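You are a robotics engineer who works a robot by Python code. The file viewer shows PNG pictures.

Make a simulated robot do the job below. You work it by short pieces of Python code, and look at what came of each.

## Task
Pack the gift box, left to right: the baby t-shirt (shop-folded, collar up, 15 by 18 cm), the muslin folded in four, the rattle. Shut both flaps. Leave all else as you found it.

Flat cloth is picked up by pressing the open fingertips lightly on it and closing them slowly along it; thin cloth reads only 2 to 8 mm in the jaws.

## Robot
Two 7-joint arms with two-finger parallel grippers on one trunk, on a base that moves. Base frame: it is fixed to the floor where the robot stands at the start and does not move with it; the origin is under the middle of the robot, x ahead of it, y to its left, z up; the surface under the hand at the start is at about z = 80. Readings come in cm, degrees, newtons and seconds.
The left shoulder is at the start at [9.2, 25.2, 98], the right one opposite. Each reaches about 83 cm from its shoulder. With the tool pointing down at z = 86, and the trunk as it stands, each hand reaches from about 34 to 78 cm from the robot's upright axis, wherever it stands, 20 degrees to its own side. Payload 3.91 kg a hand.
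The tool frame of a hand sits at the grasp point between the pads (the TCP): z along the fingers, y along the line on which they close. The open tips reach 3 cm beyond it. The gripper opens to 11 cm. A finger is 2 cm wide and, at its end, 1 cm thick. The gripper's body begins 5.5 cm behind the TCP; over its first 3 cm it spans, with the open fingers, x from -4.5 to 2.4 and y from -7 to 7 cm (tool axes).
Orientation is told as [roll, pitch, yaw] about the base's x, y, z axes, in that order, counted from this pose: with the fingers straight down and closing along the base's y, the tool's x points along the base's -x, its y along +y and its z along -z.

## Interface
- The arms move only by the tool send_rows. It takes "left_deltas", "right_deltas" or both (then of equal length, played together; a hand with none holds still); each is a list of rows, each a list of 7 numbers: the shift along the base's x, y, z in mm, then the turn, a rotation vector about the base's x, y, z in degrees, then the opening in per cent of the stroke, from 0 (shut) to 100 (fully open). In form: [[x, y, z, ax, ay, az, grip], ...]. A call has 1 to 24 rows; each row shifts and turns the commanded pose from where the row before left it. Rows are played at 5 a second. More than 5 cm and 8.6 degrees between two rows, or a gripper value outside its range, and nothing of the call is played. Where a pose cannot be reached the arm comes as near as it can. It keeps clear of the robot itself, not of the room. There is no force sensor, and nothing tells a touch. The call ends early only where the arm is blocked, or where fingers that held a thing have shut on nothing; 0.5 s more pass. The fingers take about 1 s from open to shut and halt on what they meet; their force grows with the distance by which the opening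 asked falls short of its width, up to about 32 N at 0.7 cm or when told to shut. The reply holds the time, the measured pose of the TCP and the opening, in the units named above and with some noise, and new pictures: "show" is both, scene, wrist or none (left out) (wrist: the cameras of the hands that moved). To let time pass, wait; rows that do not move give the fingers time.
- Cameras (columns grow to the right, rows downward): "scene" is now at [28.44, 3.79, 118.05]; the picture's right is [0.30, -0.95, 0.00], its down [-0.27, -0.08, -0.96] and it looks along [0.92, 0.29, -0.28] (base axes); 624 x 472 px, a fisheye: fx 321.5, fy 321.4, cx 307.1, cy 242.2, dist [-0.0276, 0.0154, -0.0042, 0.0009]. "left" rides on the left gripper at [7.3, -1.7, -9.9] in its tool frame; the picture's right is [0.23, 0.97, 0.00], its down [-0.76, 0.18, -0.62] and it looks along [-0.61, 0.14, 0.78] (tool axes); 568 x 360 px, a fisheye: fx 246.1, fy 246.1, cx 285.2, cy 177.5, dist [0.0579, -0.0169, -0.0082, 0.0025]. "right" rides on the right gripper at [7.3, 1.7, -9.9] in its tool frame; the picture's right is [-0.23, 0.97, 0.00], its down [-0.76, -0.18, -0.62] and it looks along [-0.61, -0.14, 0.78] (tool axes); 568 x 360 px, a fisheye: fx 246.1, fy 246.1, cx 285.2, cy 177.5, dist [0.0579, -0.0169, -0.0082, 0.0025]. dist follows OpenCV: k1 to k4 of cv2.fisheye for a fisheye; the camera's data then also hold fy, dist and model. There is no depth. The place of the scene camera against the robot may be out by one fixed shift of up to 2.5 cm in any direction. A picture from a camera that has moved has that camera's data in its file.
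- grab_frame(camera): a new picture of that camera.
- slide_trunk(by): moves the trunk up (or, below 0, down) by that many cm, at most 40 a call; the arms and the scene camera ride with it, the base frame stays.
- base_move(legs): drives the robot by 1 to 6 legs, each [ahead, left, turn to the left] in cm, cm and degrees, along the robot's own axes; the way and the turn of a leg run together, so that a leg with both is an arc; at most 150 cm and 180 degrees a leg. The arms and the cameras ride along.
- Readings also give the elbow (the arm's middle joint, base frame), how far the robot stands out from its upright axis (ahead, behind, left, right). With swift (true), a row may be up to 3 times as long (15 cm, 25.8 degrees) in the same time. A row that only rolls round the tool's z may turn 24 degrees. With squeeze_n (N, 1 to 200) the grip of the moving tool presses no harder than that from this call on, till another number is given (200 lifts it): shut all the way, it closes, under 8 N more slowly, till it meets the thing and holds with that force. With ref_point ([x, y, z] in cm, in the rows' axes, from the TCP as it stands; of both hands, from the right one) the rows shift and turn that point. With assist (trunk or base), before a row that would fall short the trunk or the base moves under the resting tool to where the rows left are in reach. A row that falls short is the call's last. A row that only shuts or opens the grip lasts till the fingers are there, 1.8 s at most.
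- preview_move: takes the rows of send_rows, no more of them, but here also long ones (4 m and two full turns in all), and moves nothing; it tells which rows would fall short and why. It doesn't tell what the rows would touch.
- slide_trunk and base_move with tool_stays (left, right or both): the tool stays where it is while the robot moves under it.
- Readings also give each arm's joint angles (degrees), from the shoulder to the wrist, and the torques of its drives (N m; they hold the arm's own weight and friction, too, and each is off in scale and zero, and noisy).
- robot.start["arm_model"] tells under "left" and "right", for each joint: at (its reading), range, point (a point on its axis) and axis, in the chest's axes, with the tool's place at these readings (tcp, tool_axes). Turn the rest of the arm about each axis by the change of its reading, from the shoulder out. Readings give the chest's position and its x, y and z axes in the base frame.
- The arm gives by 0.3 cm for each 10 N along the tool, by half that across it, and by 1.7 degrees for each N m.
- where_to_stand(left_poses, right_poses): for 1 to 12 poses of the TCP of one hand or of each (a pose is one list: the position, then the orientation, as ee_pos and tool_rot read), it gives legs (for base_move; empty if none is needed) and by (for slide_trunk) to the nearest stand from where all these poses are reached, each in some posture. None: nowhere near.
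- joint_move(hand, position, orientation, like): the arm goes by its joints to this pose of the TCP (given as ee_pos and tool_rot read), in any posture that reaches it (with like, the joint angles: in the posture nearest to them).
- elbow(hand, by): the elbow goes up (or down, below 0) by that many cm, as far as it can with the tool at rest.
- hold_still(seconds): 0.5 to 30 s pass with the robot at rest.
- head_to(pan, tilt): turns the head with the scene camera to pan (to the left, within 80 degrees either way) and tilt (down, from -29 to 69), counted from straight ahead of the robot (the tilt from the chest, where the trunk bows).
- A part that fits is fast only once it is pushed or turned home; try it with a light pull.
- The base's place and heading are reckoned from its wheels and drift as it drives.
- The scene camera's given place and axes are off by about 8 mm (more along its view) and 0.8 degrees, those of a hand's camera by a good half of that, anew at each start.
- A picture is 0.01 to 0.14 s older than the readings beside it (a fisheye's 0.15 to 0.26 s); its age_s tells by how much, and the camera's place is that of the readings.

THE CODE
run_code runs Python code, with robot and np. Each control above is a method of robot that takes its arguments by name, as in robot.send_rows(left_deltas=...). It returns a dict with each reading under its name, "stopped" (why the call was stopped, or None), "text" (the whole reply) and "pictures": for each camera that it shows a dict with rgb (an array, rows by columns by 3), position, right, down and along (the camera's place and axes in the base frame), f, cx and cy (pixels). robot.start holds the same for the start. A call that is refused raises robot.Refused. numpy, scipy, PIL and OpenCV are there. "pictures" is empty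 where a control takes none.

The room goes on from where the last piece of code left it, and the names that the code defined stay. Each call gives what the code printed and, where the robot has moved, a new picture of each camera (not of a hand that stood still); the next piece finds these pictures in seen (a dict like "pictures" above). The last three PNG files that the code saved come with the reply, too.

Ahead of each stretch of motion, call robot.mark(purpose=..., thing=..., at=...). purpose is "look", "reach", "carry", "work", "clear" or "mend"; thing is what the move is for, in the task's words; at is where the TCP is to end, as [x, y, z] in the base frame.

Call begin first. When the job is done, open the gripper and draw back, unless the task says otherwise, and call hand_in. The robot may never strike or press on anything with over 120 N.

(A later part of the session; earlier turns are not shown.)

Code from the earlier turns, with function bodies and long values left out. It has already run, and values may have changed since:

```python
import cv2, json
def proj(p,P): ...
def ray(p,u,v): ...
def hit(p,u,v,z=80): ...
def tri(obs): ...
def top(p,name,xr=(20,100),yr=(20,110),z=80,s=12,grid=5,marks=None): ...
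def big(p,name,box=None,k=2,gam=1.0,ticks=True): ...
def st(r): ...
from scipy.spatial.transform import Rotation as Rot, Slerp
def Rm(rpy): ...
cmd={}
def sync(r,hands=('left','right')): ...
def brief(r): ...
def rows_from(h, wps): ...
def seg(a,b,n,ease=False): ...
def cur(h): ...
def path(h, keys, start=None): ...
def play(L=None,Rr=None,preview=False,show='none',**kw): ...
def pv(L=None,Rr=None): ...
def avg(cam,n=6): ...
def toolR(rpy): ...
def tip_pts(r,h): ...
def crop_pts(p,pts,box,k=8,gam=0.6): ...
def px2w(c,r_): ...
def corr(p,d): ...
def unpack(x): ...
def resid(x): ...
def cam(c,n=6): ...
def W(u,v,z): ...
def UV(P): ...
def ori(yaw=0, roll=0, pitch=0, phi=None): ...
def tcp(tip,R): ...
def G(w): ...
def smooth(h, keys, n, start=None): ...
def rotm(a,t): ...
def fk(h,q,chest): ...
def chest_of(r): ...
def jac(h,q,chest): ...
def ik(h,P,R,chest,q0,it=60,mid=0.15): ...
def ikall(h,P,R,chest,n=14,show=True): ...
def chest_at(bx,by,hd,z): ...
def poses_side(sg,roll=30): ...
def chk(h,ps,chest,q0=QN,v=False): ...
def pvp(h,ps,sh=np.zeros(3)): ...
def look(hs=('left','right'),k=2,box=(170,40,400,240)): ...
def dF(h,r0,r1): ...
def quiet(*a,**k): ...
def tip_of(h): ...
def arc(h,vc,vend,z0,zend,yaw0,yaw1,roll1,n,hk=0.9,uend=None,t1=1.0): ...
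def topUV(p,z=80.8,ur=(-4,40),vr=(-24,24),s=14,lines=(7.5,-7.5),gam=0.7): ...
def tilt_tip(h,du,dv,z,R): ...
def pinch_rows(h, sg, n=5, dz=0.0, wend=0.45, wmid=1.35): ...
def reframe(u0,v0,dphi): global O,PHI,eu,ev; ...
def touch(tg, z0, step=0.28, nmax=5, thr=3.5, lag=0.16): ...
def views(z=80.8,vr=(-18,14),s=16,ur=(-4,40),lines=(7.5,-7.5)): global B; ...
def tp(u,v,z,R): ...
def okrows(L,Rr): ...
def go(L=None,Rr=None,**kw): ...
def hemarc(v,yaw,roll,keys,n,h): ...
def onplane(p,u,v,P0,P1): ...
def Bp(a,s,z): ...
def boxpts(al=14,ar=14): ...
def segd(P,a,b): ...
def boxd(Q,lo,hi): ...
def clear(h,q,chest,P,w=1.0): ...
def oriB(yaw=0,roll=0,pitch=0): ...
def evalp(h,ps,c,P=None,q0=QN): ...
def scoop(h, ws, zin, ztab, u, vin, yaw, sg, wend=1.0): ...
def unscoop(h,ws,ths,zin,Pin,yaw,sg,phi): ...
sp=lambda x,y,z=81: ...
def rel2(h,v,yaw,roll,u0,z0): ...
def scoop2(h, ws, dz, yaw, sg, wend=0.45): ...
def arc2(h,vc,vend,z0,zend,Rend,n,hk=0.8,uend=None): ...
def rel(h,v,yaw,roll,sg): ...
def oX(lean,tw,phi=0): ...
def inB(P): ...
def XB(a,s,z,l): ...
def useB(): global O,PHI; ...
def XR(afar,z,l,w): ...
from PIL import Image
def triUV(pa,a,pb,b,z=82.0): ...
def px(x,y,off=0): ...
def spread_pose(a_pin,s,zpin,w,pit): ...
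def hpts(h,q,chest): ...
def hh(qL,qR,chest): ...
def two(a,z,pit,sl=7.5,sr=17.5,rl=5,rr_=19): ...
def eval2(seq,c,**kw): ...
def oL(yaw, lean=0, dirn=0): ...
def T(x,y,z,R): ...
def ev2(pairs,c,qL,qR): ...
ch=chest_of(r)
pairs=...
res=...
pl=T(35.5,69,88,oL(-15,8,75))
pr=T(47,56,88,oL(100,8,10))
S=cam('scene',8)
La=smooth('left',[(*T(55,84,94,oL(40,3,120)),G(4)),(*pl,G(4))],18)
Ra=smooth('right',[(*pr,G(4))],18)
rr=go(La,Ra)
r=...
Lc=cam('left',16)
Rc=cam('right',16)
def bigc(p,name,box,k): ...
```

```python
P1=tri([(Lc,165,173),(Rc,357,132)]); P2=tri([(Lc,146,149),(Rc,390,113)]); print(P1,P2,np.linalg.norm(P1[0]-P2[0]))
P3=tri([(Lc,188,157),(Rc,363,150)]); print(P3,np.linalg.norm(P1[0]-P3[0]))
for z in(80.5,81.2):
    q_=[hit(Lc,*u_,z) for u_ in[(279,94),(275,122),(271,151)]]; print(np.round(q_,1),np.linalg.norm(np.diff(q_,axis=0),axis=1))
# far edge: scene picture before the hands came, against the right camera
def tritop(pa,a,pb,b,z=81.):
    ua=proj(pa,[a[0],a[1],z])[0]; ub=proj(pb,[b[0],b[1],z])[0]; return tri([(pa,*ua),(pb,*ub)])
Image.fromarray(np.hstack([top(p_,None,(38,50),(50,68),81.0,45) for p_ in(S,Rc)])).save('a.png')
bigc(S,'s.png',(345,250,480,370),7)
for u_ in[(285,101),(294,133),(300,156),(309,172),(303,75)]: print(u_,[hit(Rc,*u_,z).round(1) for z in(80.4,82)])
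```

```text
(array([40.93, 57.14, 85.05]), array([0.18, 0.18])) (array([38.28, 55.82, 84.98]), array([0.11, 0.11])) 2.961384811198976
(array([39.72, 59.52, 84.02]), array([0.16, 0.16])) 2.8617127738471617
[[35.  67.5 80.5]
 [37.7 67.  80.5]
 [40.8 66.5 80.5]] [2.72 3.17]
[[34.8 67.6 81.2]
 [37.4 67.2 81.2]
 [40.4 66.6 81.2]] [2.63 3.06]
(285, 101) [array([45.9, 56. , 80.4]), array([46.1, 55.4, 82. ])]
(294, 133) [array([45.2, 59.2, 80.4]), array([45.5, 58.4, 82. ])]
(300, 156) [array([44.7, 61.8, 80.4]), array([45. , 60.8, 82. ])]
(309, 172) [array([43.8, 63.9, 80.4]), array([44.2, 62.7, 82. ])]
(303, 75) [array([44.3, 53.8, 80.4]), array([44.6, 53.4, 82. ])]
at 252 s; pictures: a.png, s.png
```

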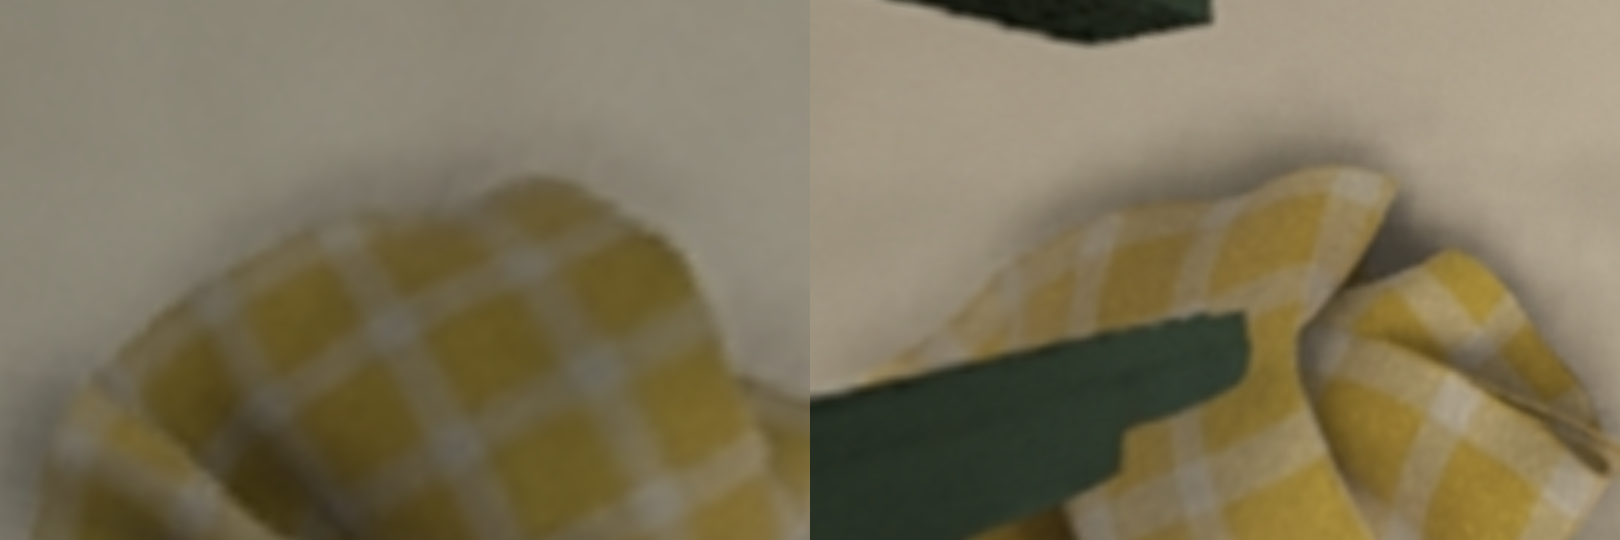

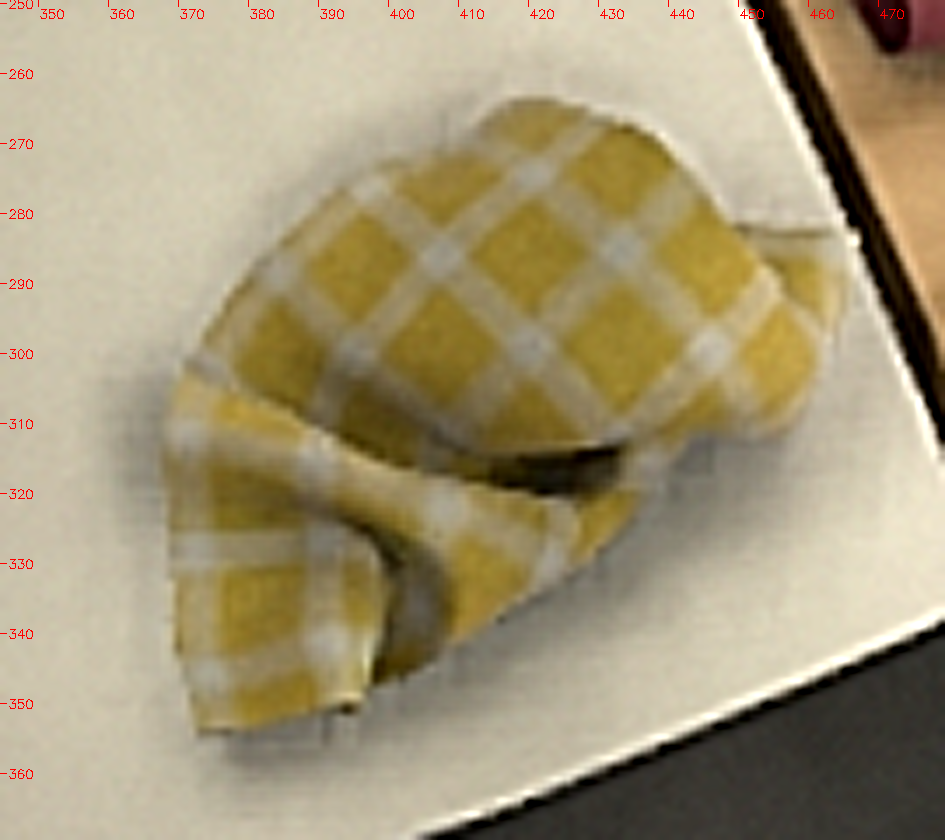

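```python
R_=ori(0,-4,phi=-9); xy=np.array([35.12,67.7])
robot.mark(purpose='reach',thing='muslin',at=tcp([*xy,80.45],R_).tolist())
rr=go(smooth('left',[(tcp([35.2,68.0,83.5],R_),R_,G(3.2)),(tcp([*xy,81.3],R_),R_,G(3.2))],6))
if rr:
    r,ok=touch({'left':(xy,R_)},{'left':81.05},step=0.25)
    print(ok,tip_of('left'))
    H=look(('left',),k=4,box=(200,70,380,210))
```

```text
t 253.4 stopped None {'robot x, y, heading': [9.41, 80.17, -1.1], 'chest position': [13.48, 80.29, 116.33], 'head pan, tilt': [-9.9, 61.9]}
  left [35.18, 67.89, 84.23] [-4.1, 0.0, -8.9] w 3.2 q [95.7, -6.6, -98.5, 106.9, 68.7, -86.0, 107.3] elb [46.39, 98.0, 104.29]
  right [47.4, 56.07, 90.96] [7.9, 0.0, 99.9] w 4.05 q [125.6, 51.9, -113.5, 123.3, 94.2, -78.0, -32.5] elb [36.7, 30.11, 118.49]
  * left joints allow a turn about the tool's z of [280.0, -80.0]
left 80.8 -0.03 [-0.2 -0.2 -0.3]
left 80.55 -0.05 [-0.1 -0.3 -0.1]
left 80.3 0.18 [-0.2  0.5  5.7]
True [35.12 67.7  80.3 ]
at 256 s; pictures: scene, left, h.png
```

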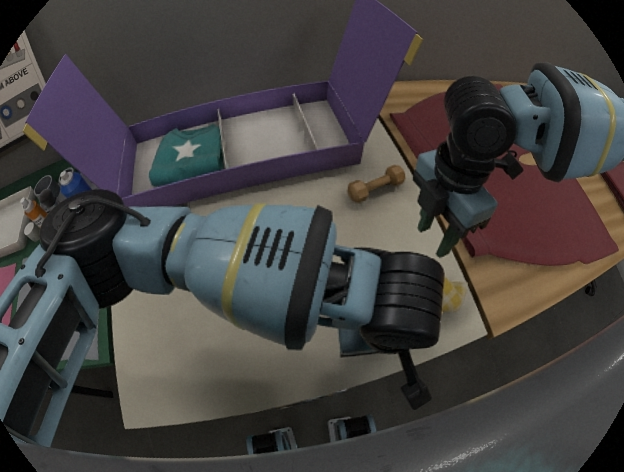

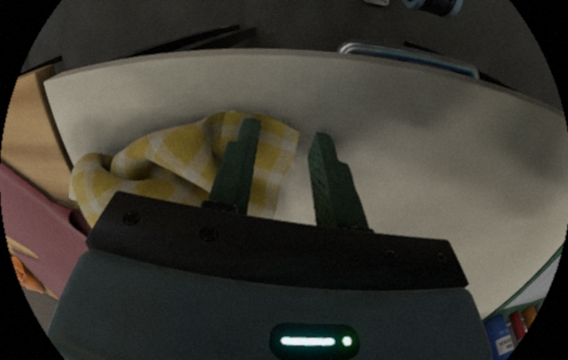

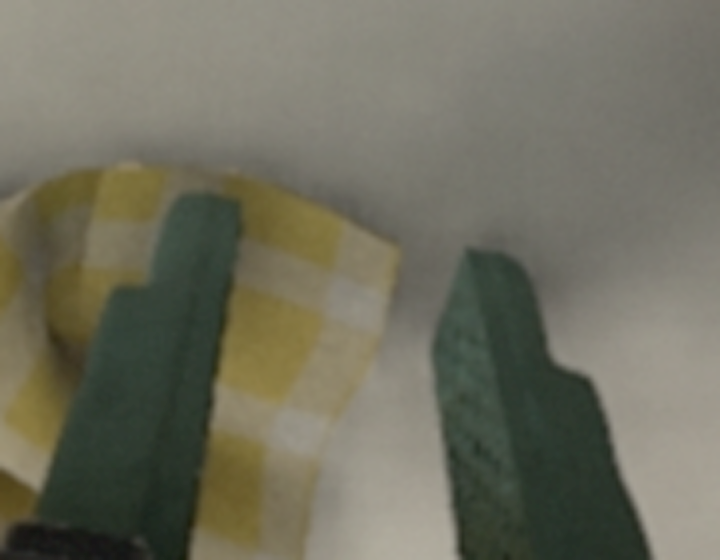

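```python
robot.mark(purpose='work',thing='muslin',at=(cur('left')[0]+[0,0,4]).tolist())
cmd['left']['p'][2]+=0.0
La=scoop2('left',[2.7,2.2,1.75,1.35,0],-0.02,0,+1,wend=0.25)
print([ (np.round(w_[0],2),round(w_[2],1)) for w_ in La])
r=play(La)
H=look(('left',),k=3,box=(200,70,380,210)); A1=np.array(Image.open('h.png'))
p_,R_,_=cur('left')
r=play(smooth('left',[(p_+[0.2,0.8,4],R_,0)],4))
H=look(('left',),k=3,box=(200,70,380,210)); Image.fromarray(np.hstack([A1,np.array(Image.open('h.png'))])).save('h.png')
```

```text
[(array([35.12, 67.69, 83.29]), 24.5), (array([35.08, 67.47, 83.29]), 20.0), (array([35.06, 67.3 , 83.29]), 15.9), (array([35.03, 67.15, 83.29]), 12.3), (array([35.01, 66.97, 83.27]), 0.0), (array([35.01, 66.97, 83.28]), 0), (array([35.01, 66.97, 83.29]), 0)]
t 257.3 stopped None {'robot x, y, heading': [9.41, 80.17, -1.1], 'chest position': [13.44, 80.38, 116.36], 'head pan, tilt': [-9.9, 61.9]}
  left [35.09, 67.27, 83.49] [-13.9, 0.0, -8.8] w 0.45 q [93.2, -1.9, -98.6, 110.4, 63.0, -77.3, 106.7] elb [46.41, 100.72, 102.78]
  right [47.37, 56.12, 90.97] [7.9, 0.0, 99.9] w 4.05 q [125.6, 51.9, -113.5, 123.3, 94.1, -78.0, -32.5] elb [36.7, 30.11, 118.49]
  * left joints allow a turn about the tool's z of [250.0, -100.0]
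t 258.7 stopped None {'robot x, y, heading': [9.41, 80.17, -1.1], 'chest position': [13.49, 80.29, 116.35], 'head pan, tilt': [-9.9, 61.9]}
  left [35.24, 67.8, 87.25] [-14.5, 0.1, -8.9] w 0.2 q [95.8, -0.9, -94.4, 114.2, 66.6, -80.4, 107.7] elb [47.1, 101.32, 104.4]
  right [47.4, 56.06, 90.96] [7.9, 0.0, 99.9] w 4.05 q [125.6, 51.9, -113.5, 123.3, 94.2, -78.0, -32.5] elb [36.7, 30.11, 118.49]
  * left joints allow a turn about the tool's z of [290.0, -90.0]
at 259 s; pictures: scene, left, h.png
```

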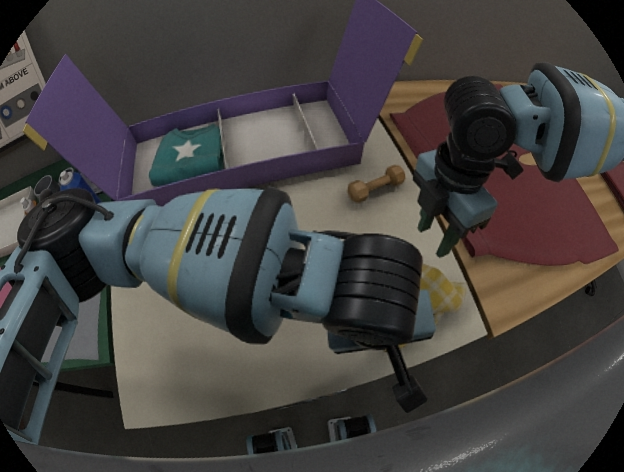

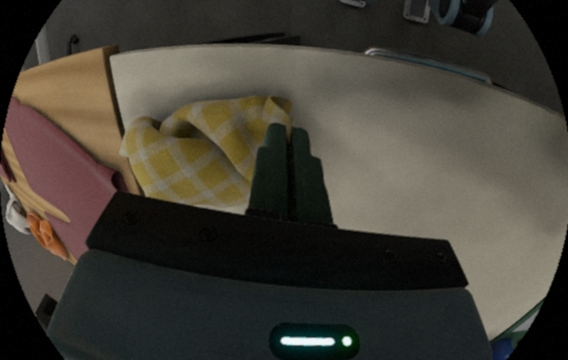

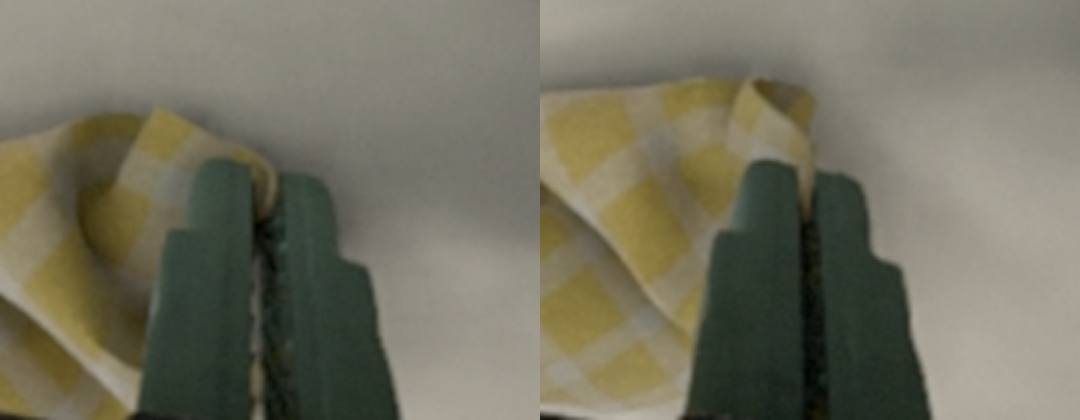

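```python
pl=T(39.5,80,97,oL(-9,28,85))
robot.mark(purpose='work',thing='muslin',at=pl[0].tolist())
La=smooth('left',[(*T(36.5,70.5,90,oL(-9,18,82)),0),(*pl,0)],10)
Ra=smooth('right',[(*T(50,56,91,oL(100,5,10)),G(3.2))],6)
rr=go(La,Ra)
if rr:
    r=rr; S=cam('scene',6); Lc=cam('left',6); Rc=cam('right',6)
    bigc(S,'s.png',(240,200,500,420),4); bigc(Rc,'r.png',(230,20,500,260),4); bigc(Lc,'l.png',(110,20,380,240),4)
```

```text
t 261.2 stopped None {'robot x, y, heading': [9.41, 80.17, -1.1], 'chest position': [13.49, 80.29, 116.35], 'head pan, tilt': [-9.9, 61.9]}
  left [39.65, 81.45, 99.56] [-27.7, -1.9, -8.7] w 0.2 q [101.4, 31.9, -75.1, 137.4, 83.0, -76.2, 95.9] elb [45.3, 119.89, 109.3]
  right [50.25, 56.02, 93.99] [4.8, -0.2, 99.9] w 3.15 q [128.1, 51.7, -110.5, 120.1, 96.1, -79.8, -35.2] elb [36.69, 30.18, 119.71]
  * left joints allow a turn about the tool's z of [270.0, -80.0]
  * right joints allow a turn about the tool's z of [210.0, -130.0]
at 261 s; pictures: scene, right, left, s.png, r.png, l.png
```

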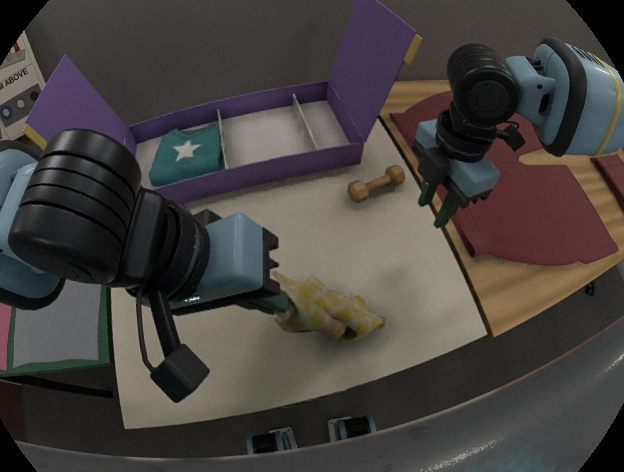

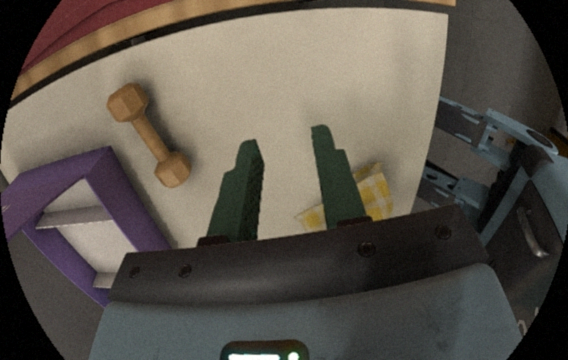

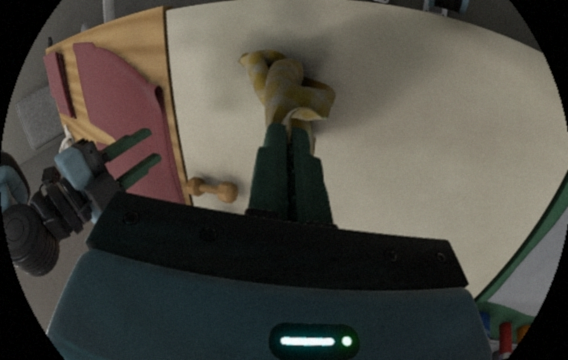

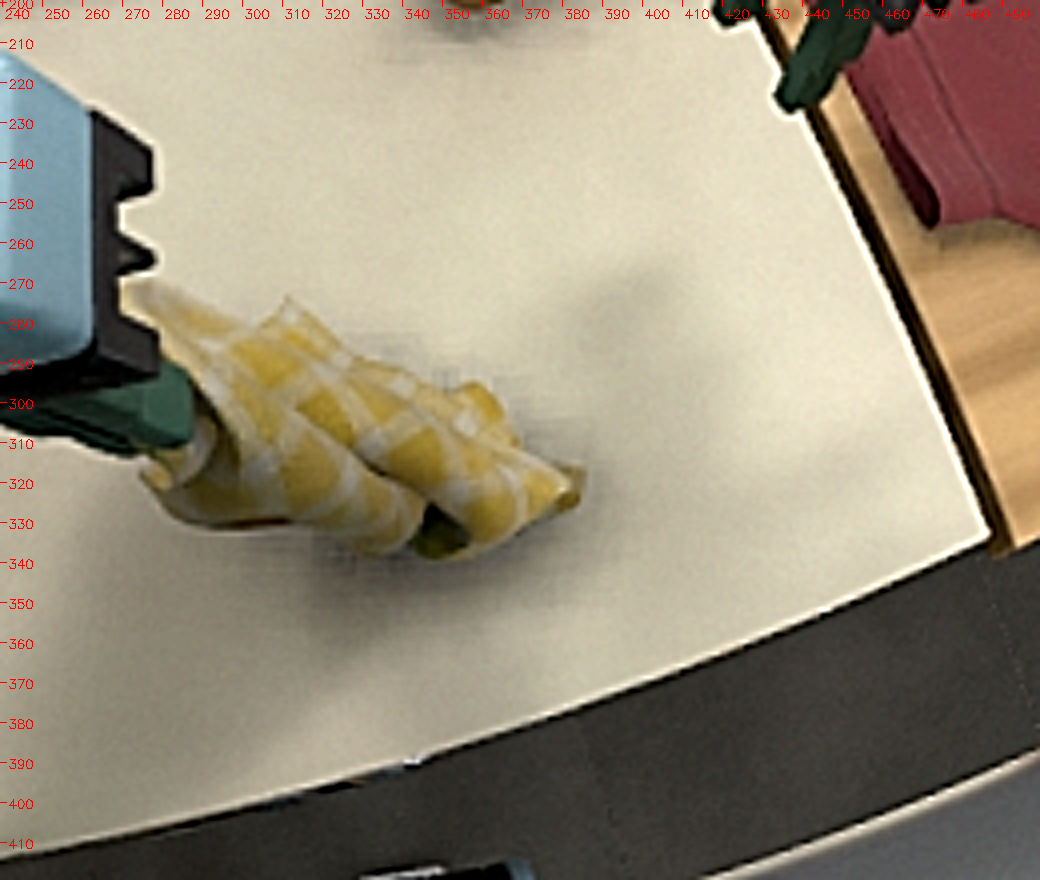

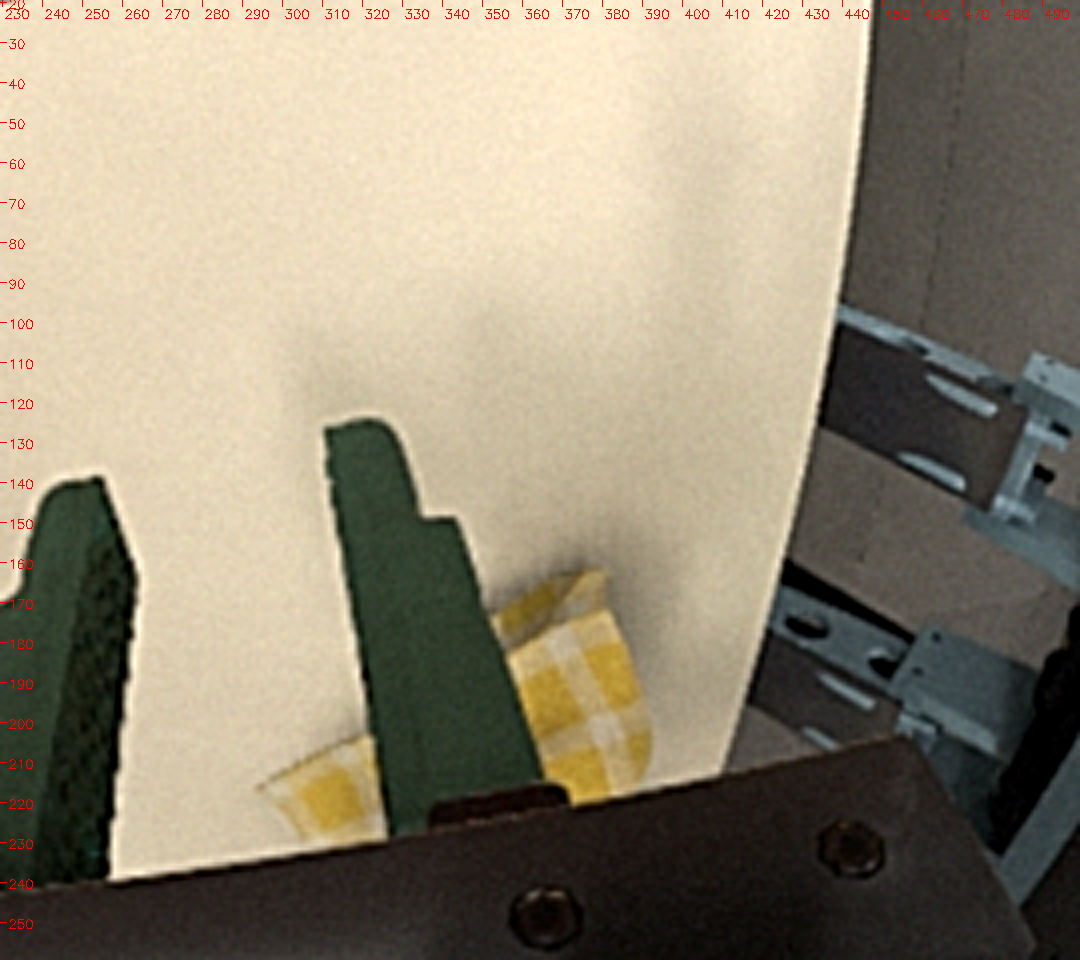

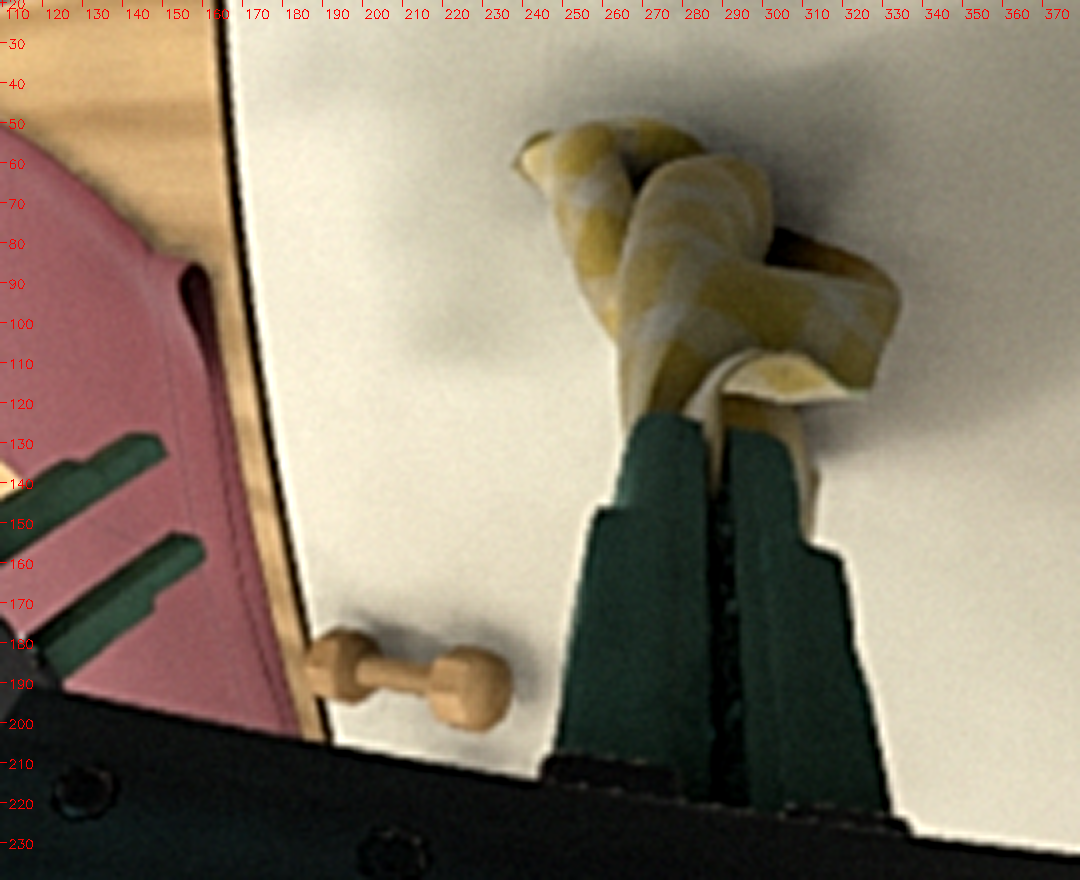

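```python
S=cam('scene',24); Rc=cam('right',12)
print(tri([(S,311.5,273),(Rc,294,216)]))
print(tri([(S,385,315),(Rc,380,162),(Lc,238,60)]))
bigc(S,'s.png',(262,255,395,350),8); bigc(Rc,'r.png',(280,150,400,240),8)
```

```text
(array([48.71, 73.88, 80.11]), array([0., 0.]))
(array([38.61, 64.76, 81.72]), array([0.29, 0.22, 0.25]))
at 261 s; pictures: s.png, r.png
```

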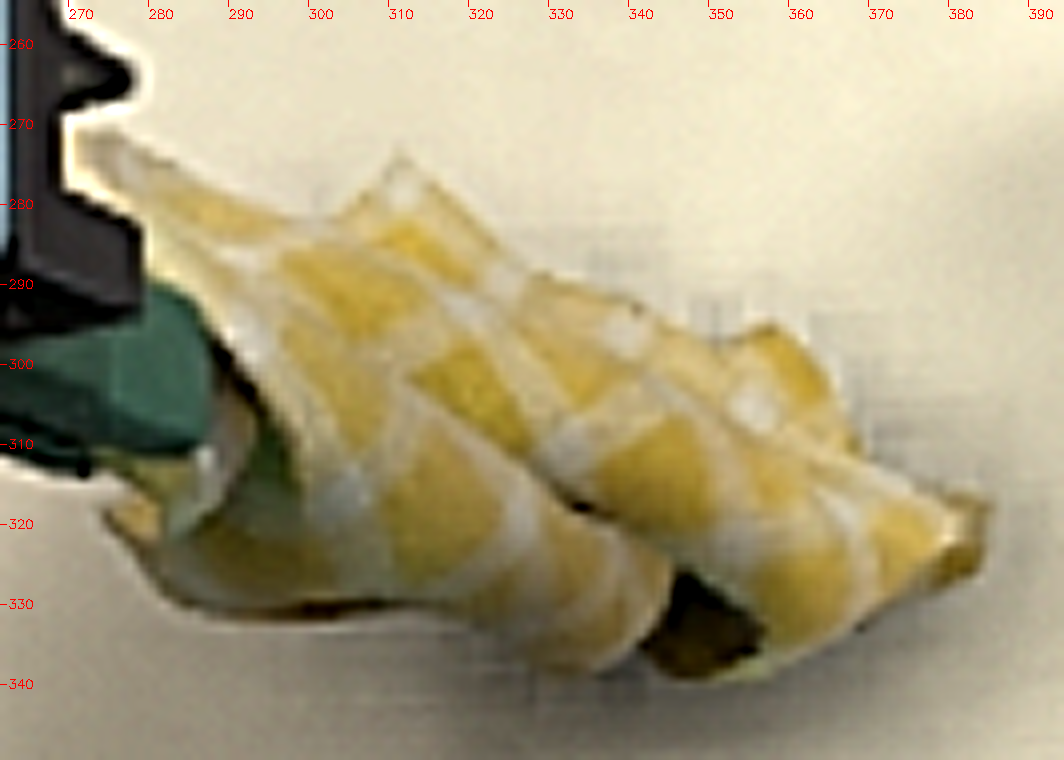

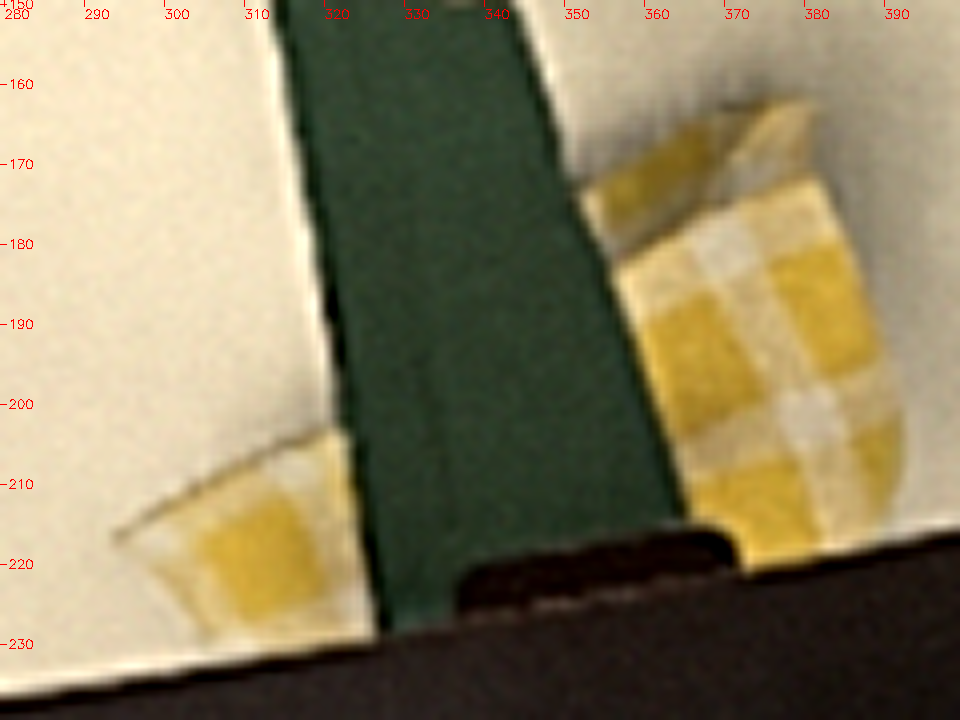

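```python
def dv(a): a=np.radians(a); return np.array([np.cos(a),np.sin(a)])
Cc=np.array([48.7,73.9]); Rg=oL(140,4,50); xy=Cc+1.0*dv(140)-0.5*dv(50)
robot.mark(purpose='reach',thing='muslin',at=tcp([*xy,80.4],Rg).tolist())
Ra=smooth('right',[(*T(51,68,89.5,oL(128,5,20)),G(3.2)),(*T(xy[0]+0.8,xy[1],84.5,Rg),G(3.2))],10)
ev2([(cur('left')[:2],w_[:2]) for w_ in Ra[5::2]],chest_of(r),r['left_joint angles'],r['right_joint angles'])
rr=go(None,Ra)
if rr:
    r=rr; Rc=cam('right',8); bigc(Rc,'r.png',(180,40,420,260),4); top(Rc,'a.png',(40,56),(65,83),80.25,45,grid=1)
```

```text
L 0.0 6 ('up', np.float64(15.4)) R 0.0 31 ('cam', np.float64(13.1)) hh 8.1 [101.  32. -75. 138.  83. -76.  96.] [ 124.   31. -108.  113.   97.  -78.  -49.]
L 0.0 6 ('up', np.float64(15.4)) R 0.0 32 ('cam', np.float64(15.1)) hh 4.1 [101.  32. -75. 138.  83. -76.  96.] [ 121.   24. -108.  112.   93.  -76.  -50.]
L 0.0 6 ('up', np.float64(15.4)) R 0.0 32 ('body', np.float64(15.6)) hh 1.1 [101.  32. -75. 138.  83. -76.  96.] [ 119.   19. -110.  111.   89.  -74.  -50.]
t 263.8 stopped None {'robot x, y, heading': [9.41, 80.17, -1.1], 'chest position': [13.48, 80.3, 116.38], 'head pan, tilt': [-9.9, 61.9]}
  left [39.67, 81.44, 99.6] [-28.1, -1.8, -8.7] w 0.2 q [101.2, 32.0, -74.9, 137.4, 82.9, -76.0, 95.7] elb [45.2, 120.01, 109.21]
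  right [48.51, 74.36, 87.49] [4.1, 0.0, 140.1] w 3.15 q [118.5, 18.8, -109.9, 111.2, 89.0, -74.3, -49.8] elb [47.0, 46.3, 116.51]
  * right joints allow a turn about the tool's z of [220.0, -120.0]
at 264 s; pictures: scene, right, r.png, a.png
```

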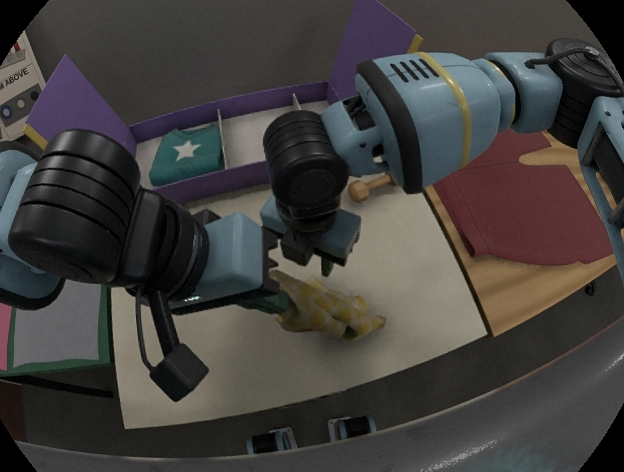

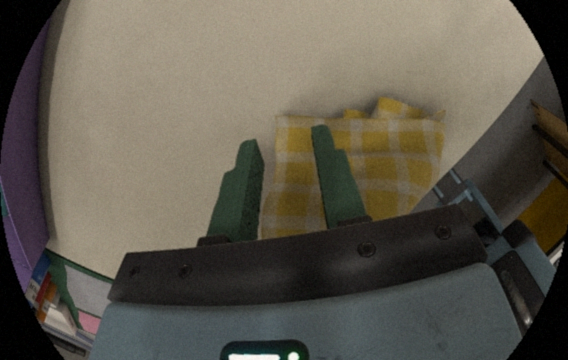

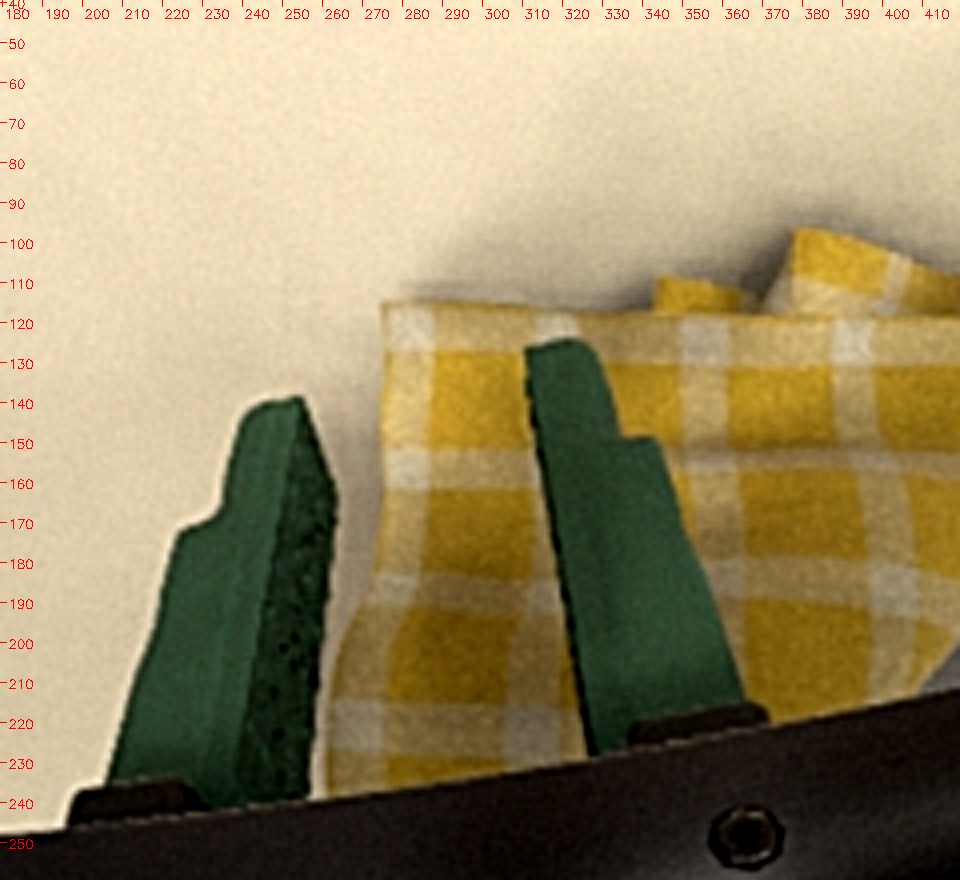

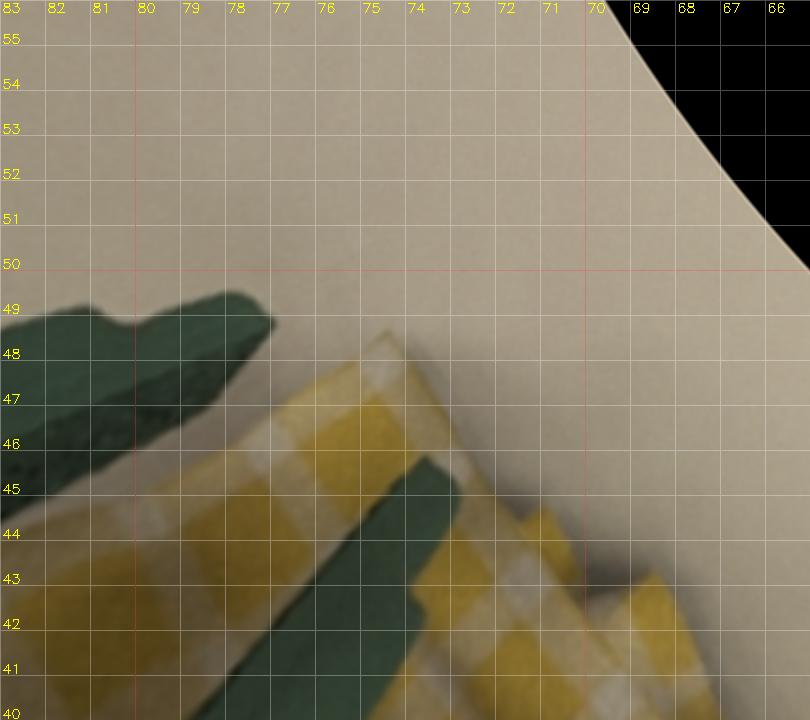

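```python
Cc=np.array([48.6,74.35]); Rg=oL(128,4,38); xy=Cc+1.05*dv(128)-0.6*dv(38)
ev2([(cur('left')[:2],T(*xy,80.3,Rg)),(cur('left')[:2],T(*(xy-dv(38)*1.4),80.3,oL(128,14,38)))],chest_of(r),r['left_joint angles'],r['right_joint angles'])
rr=go(None,smooth('right',[(*T(*xy,81.2,Rg),G(3.2))],4))
if rr:
    r,ok=touch({'right':(xy,Rg)},{'right':80.85},step=0.25)
    print(ok,tip_of('right'))
    H=look(('right',),k=4,box=(200,70,380,210))
```

```text
L 0.0 6 ('up', np.float64(15.4)) R 0.0 34 ('body', np.float64(14.7)) hh 2.2 [101.  32. -75. 138.  83. -76.  96.] [ 114.   17. -113.  109.   85.  -71.  -36.]
L 0.0 6 ('up', np.float64(15.4)) R 0.0 34 ('body', np.float64(14.5)) hh 3.3 [101.  32. -75. 138.  83. -76.  96.] [ 114.   14. -113.  104.   94.  -77.  -42.]
t 265.1 stopped None {'robot x, y, heading': [9.41, 80.17, -1.1], 'chest position': [13.48, 80.28, 116.39], 'head pan, tilt': [-9.9, 61.9]}
  left [39.67, 81.42, 99.59] [-28.1, -1.8, -8.7] w 0.2 q [101.2, 32.0, -75.0, 137.4, 82.9, -75.9, 95.7] elb [45.2, 120.01, 109.21]
  right [47.65, 74.97, 84.16] [4.1, -0.1, 128.1] w 3.15 q [115.1, 17.2, -112.3, 109.9, 85.7, -71.4, -36.5] elb [47.19, 47.07, 114.5]
  * right joints allow a turn about the tool's z of [210.0, -130.0]
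right 80.6 0.03 [0.  0.1 0.4]
right 80.35 0.03 [-0.  -0.2  1. ]
right 80.1 0.16 [-0.1 -0.7  4. ]
True [47.48 74.81 80.1 ]
at 267 s; pictures: scene, right, h.png
```

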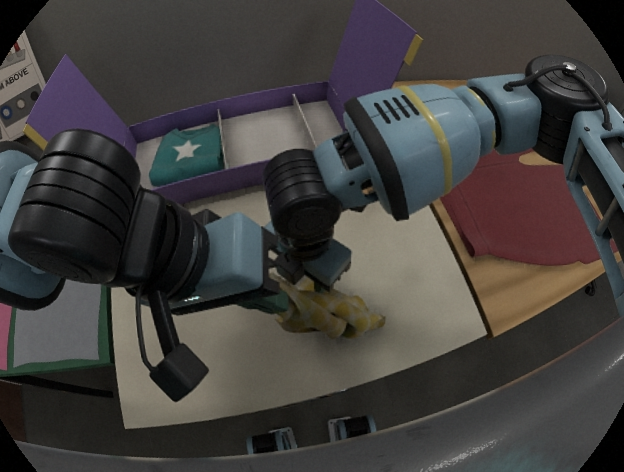

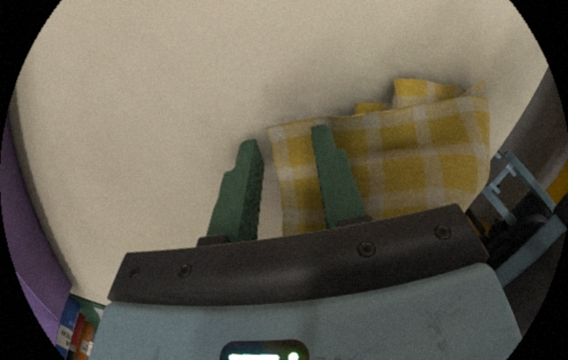

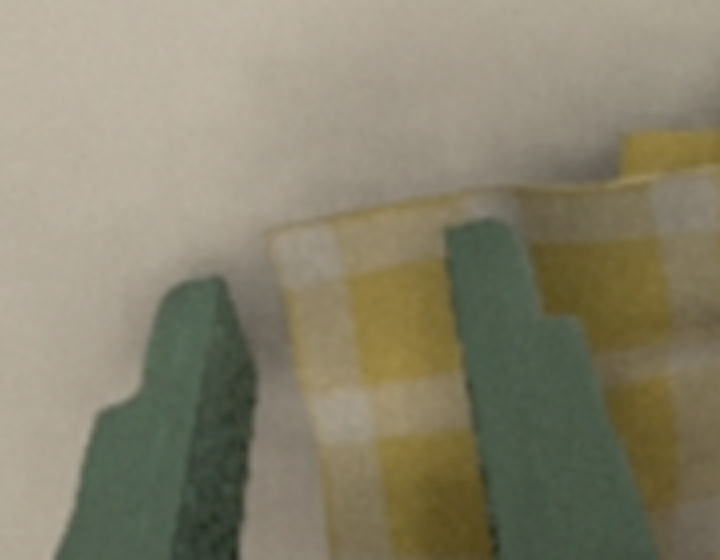

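```python
robot.mark(purpose='work',thing='muslin',at=(cur('right')[0]+[2,-1,6]).tolist())
Ra=scoop2('right',[2.7,2.2,1.75,1.35,0],-0.02,0,-1,wend=0.25)
r=play(None,Ra)
H=look(('right',),k=3,box=(200,70,380,210)); A1=np.array(Image.open('h.png'))
p_,R_,_=cur('right')
r=play(None,smooth('right',[(p_+[2.0,-0.5,6],R_,0)],5))
H=look(('right',),k=3,box=(200,70,380,210)); Image.fromarray(np.hstack([A1,np.array(Image.open('h.png'))])).save('h.png')
```

```text
t 268.9 stopped None {'robot x, y, heading': [9.41, 80.17, -1.1], 'chest position': [13.48, 80.28, 116.39], 'head pan, tilt': [-9.9, 61.9]}
  left [39.67, 81.42, 99.58] [-28.1, -1.8, -8.7] w 0.2 q [101.1, 32.0, -75.0, 137.4, 82.9, -75.9, 95.7] elb [45.2, 120.01, 109.21]
  right [47.05, 74.4, 83.25] [14.1, 0.2, 128.0] w 0.23 q [113.2, 14.1, -112.3, 103.3, 93.9, -77.6, -41.6] elb [47.5, 48.89, 113.4]
  * right joints allow a turn about the tool's z of [230.0, -130.0]
t 270.3 stopped None {'robot x, y, heading': [9.41, 80.17, -1.1], 'chest position': [13.54, 80.32, 116.19], 'head pan, tilt': [-9.9, 61.9]}
  left [39.66, 81.44, 99.59] [-28.1, -1.8, -8.7] w 0.2 q [101.5, 31.9, -74.7, 137.5, 83.2, -76.1, 95.9] elb [45.3, 120.0, 109.11]
  right [48.95, 73.86, 89.13] [14.2, 0.1, 128.1] w 0.23 q [119.4, 16.2, -108.3, 103.8, 100.3, -82.4, -44.7] elb [47.4, 47.79, 116.78]
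  * right joints allow a turn about the tool's z of [240.0, -120.0]
at 270 s; pictures: scene, right, h.png
```

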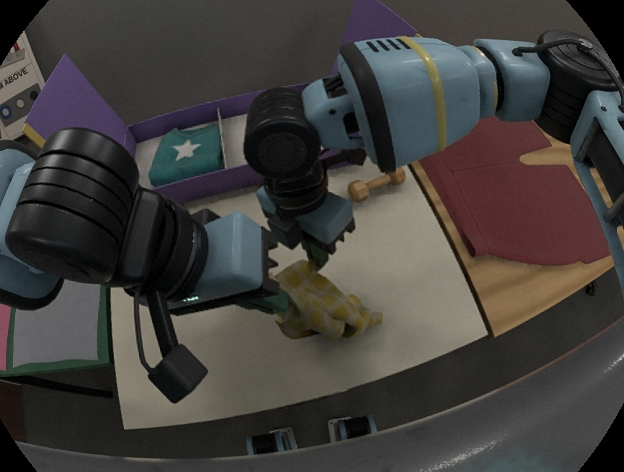

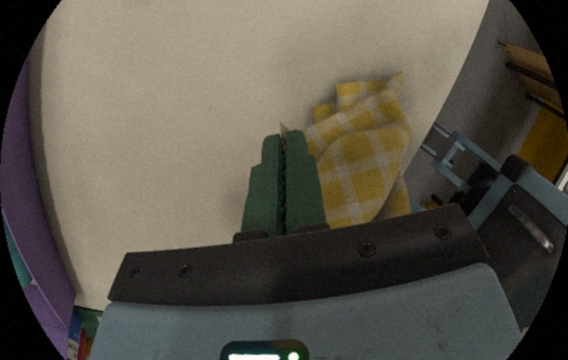

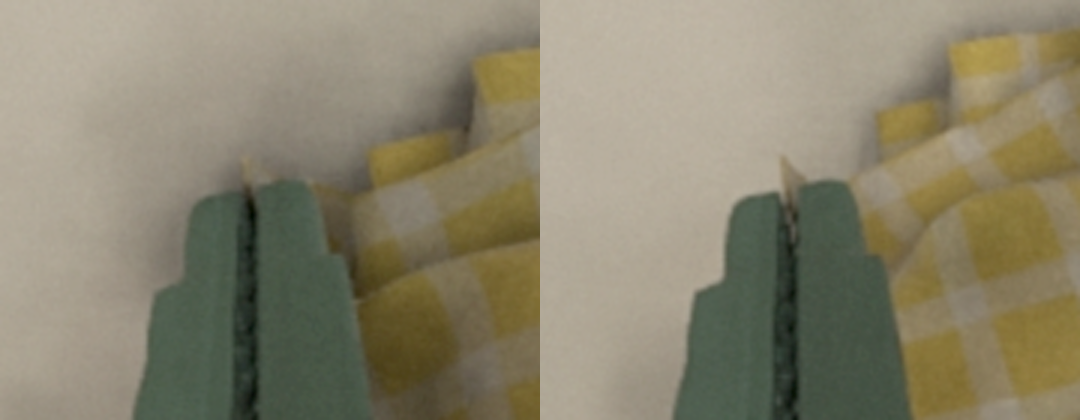

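```python
pl=T(46,92.5,109,oL(-42,40,72)); pr=T(62.6,75.9,109,oL(135,33,-125))
robot.mark(purpose='work',thing='muslin',at=pr[0].tolist())
La=smooth('left',[(*T(42,84.5,101.5,oL(-22,32,80)),0),(*pl,0)],15)
Ra=smooth('right',[(*T(55.5,73,98,oL(132,8,-90)),0),(*pr,0)],15)
ev2([(a[:2],b[:2]) for a,b in zip(La[2::3],Ra[2::3])],chest_of(r),r['left_joint angles'],r['right_joint angles'])
print([round(np.linalg.norm((a[0]-a[1].apply([0,0,3]))-(b[0]-b[1].apply([0,0,3]))),1) for a,b in zip(La,Ra)])
rr=go(La,Ra)
if rr:
    r=rr; S=cam('scene',6); Lc=cam('left',6); Rc=cam('right',6)
    Image.fromarray(S['rgb']).resize((1248,944),Image.LANCZOS).save('s.png')
```

```text
L 0.0 6 ('fore', np.float64(17.2)) R 0.0 33 ('fore', np.float64(15.5)) hh 5.7 [102.  37. -71. 137.  89. -75.  86.] [ 123.   21. -104.  106.  101.  -81.  -49.]
L 0.0 8 ('fore', np.float64(18.2)) R 0.0 35 ('cam', np.float64(13.6)) hh 9.8 [103.  43. -67. 135.  99. -75.  71.] [126.  27. -99. 106. 102. -79. -55.]
L 0.0 12 ('fore', np.float64(18.3)) R 0.0 38 ('cam', np.float64(12.2)) hh 13.8 [103.  48. -61. 132. 108. -76.  55.] [129.  31. -95. 106. 101. -75. -60.]
L 0.0 17 ('fore', np.float64(17.8)) R 0.0 38 ('cam', np.float64(12.4)) hh 16.8 [102.  52. -57. 127. 116. -80.  41.] [130.  33. -91. 105.  98. -70. -62.]
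L 0.0 21 ('body', np.float64(16.5)) R 0.0 39 ('cam', np.float64(13.2)) hh 18.4 [102.  54. -54. 123. 122. -83.  31.] [130.  34. -88. 104.  96. -65. -63.]
[np.float64(15.5), np.float64(15.7), np.float64(16.1), np.float64(16.5), np.float64(17.1), np.float64(17.8), np.float64(18.5), np.float64(19.3), np.float64(20.1), np.float64(20.8), np.float64(21.5), np.float64(22.1), np.float64(22.7), np.float64(23.1), np.float64(23.5)]
t 273.7 stopped None {'robot x, y, heading': [9.41, 80.17, -1.1], 'chest position': [13.48, 80.31, 116.32], 'head pan, tilt': [-9.9, 61.9]}
  left [46.82, 94.23, 111.33] [-37.7, -15.5, -36.6] w 0.2 q [100.3, 53.5, -52.0, 122.4, 120.8, -83.7, 31.3] elb [37.91, 130.29, 111.7]
  right [61.41, 74.87, 111.64] [-32.6, -5.5, 137.0] w 0.2 q [130.1, 33.5, -88.1, 104.4, 95.7, -64.8, -63.2] elb [42.79, 38.62, 123.19]
  * left joints allow a turn about the tool's z of [210.0, -150.0]
  * right joints allow a turn about the tool's z of [260.0, -100.0]
at 274 s; pictures: scene, right, left, s.png
```

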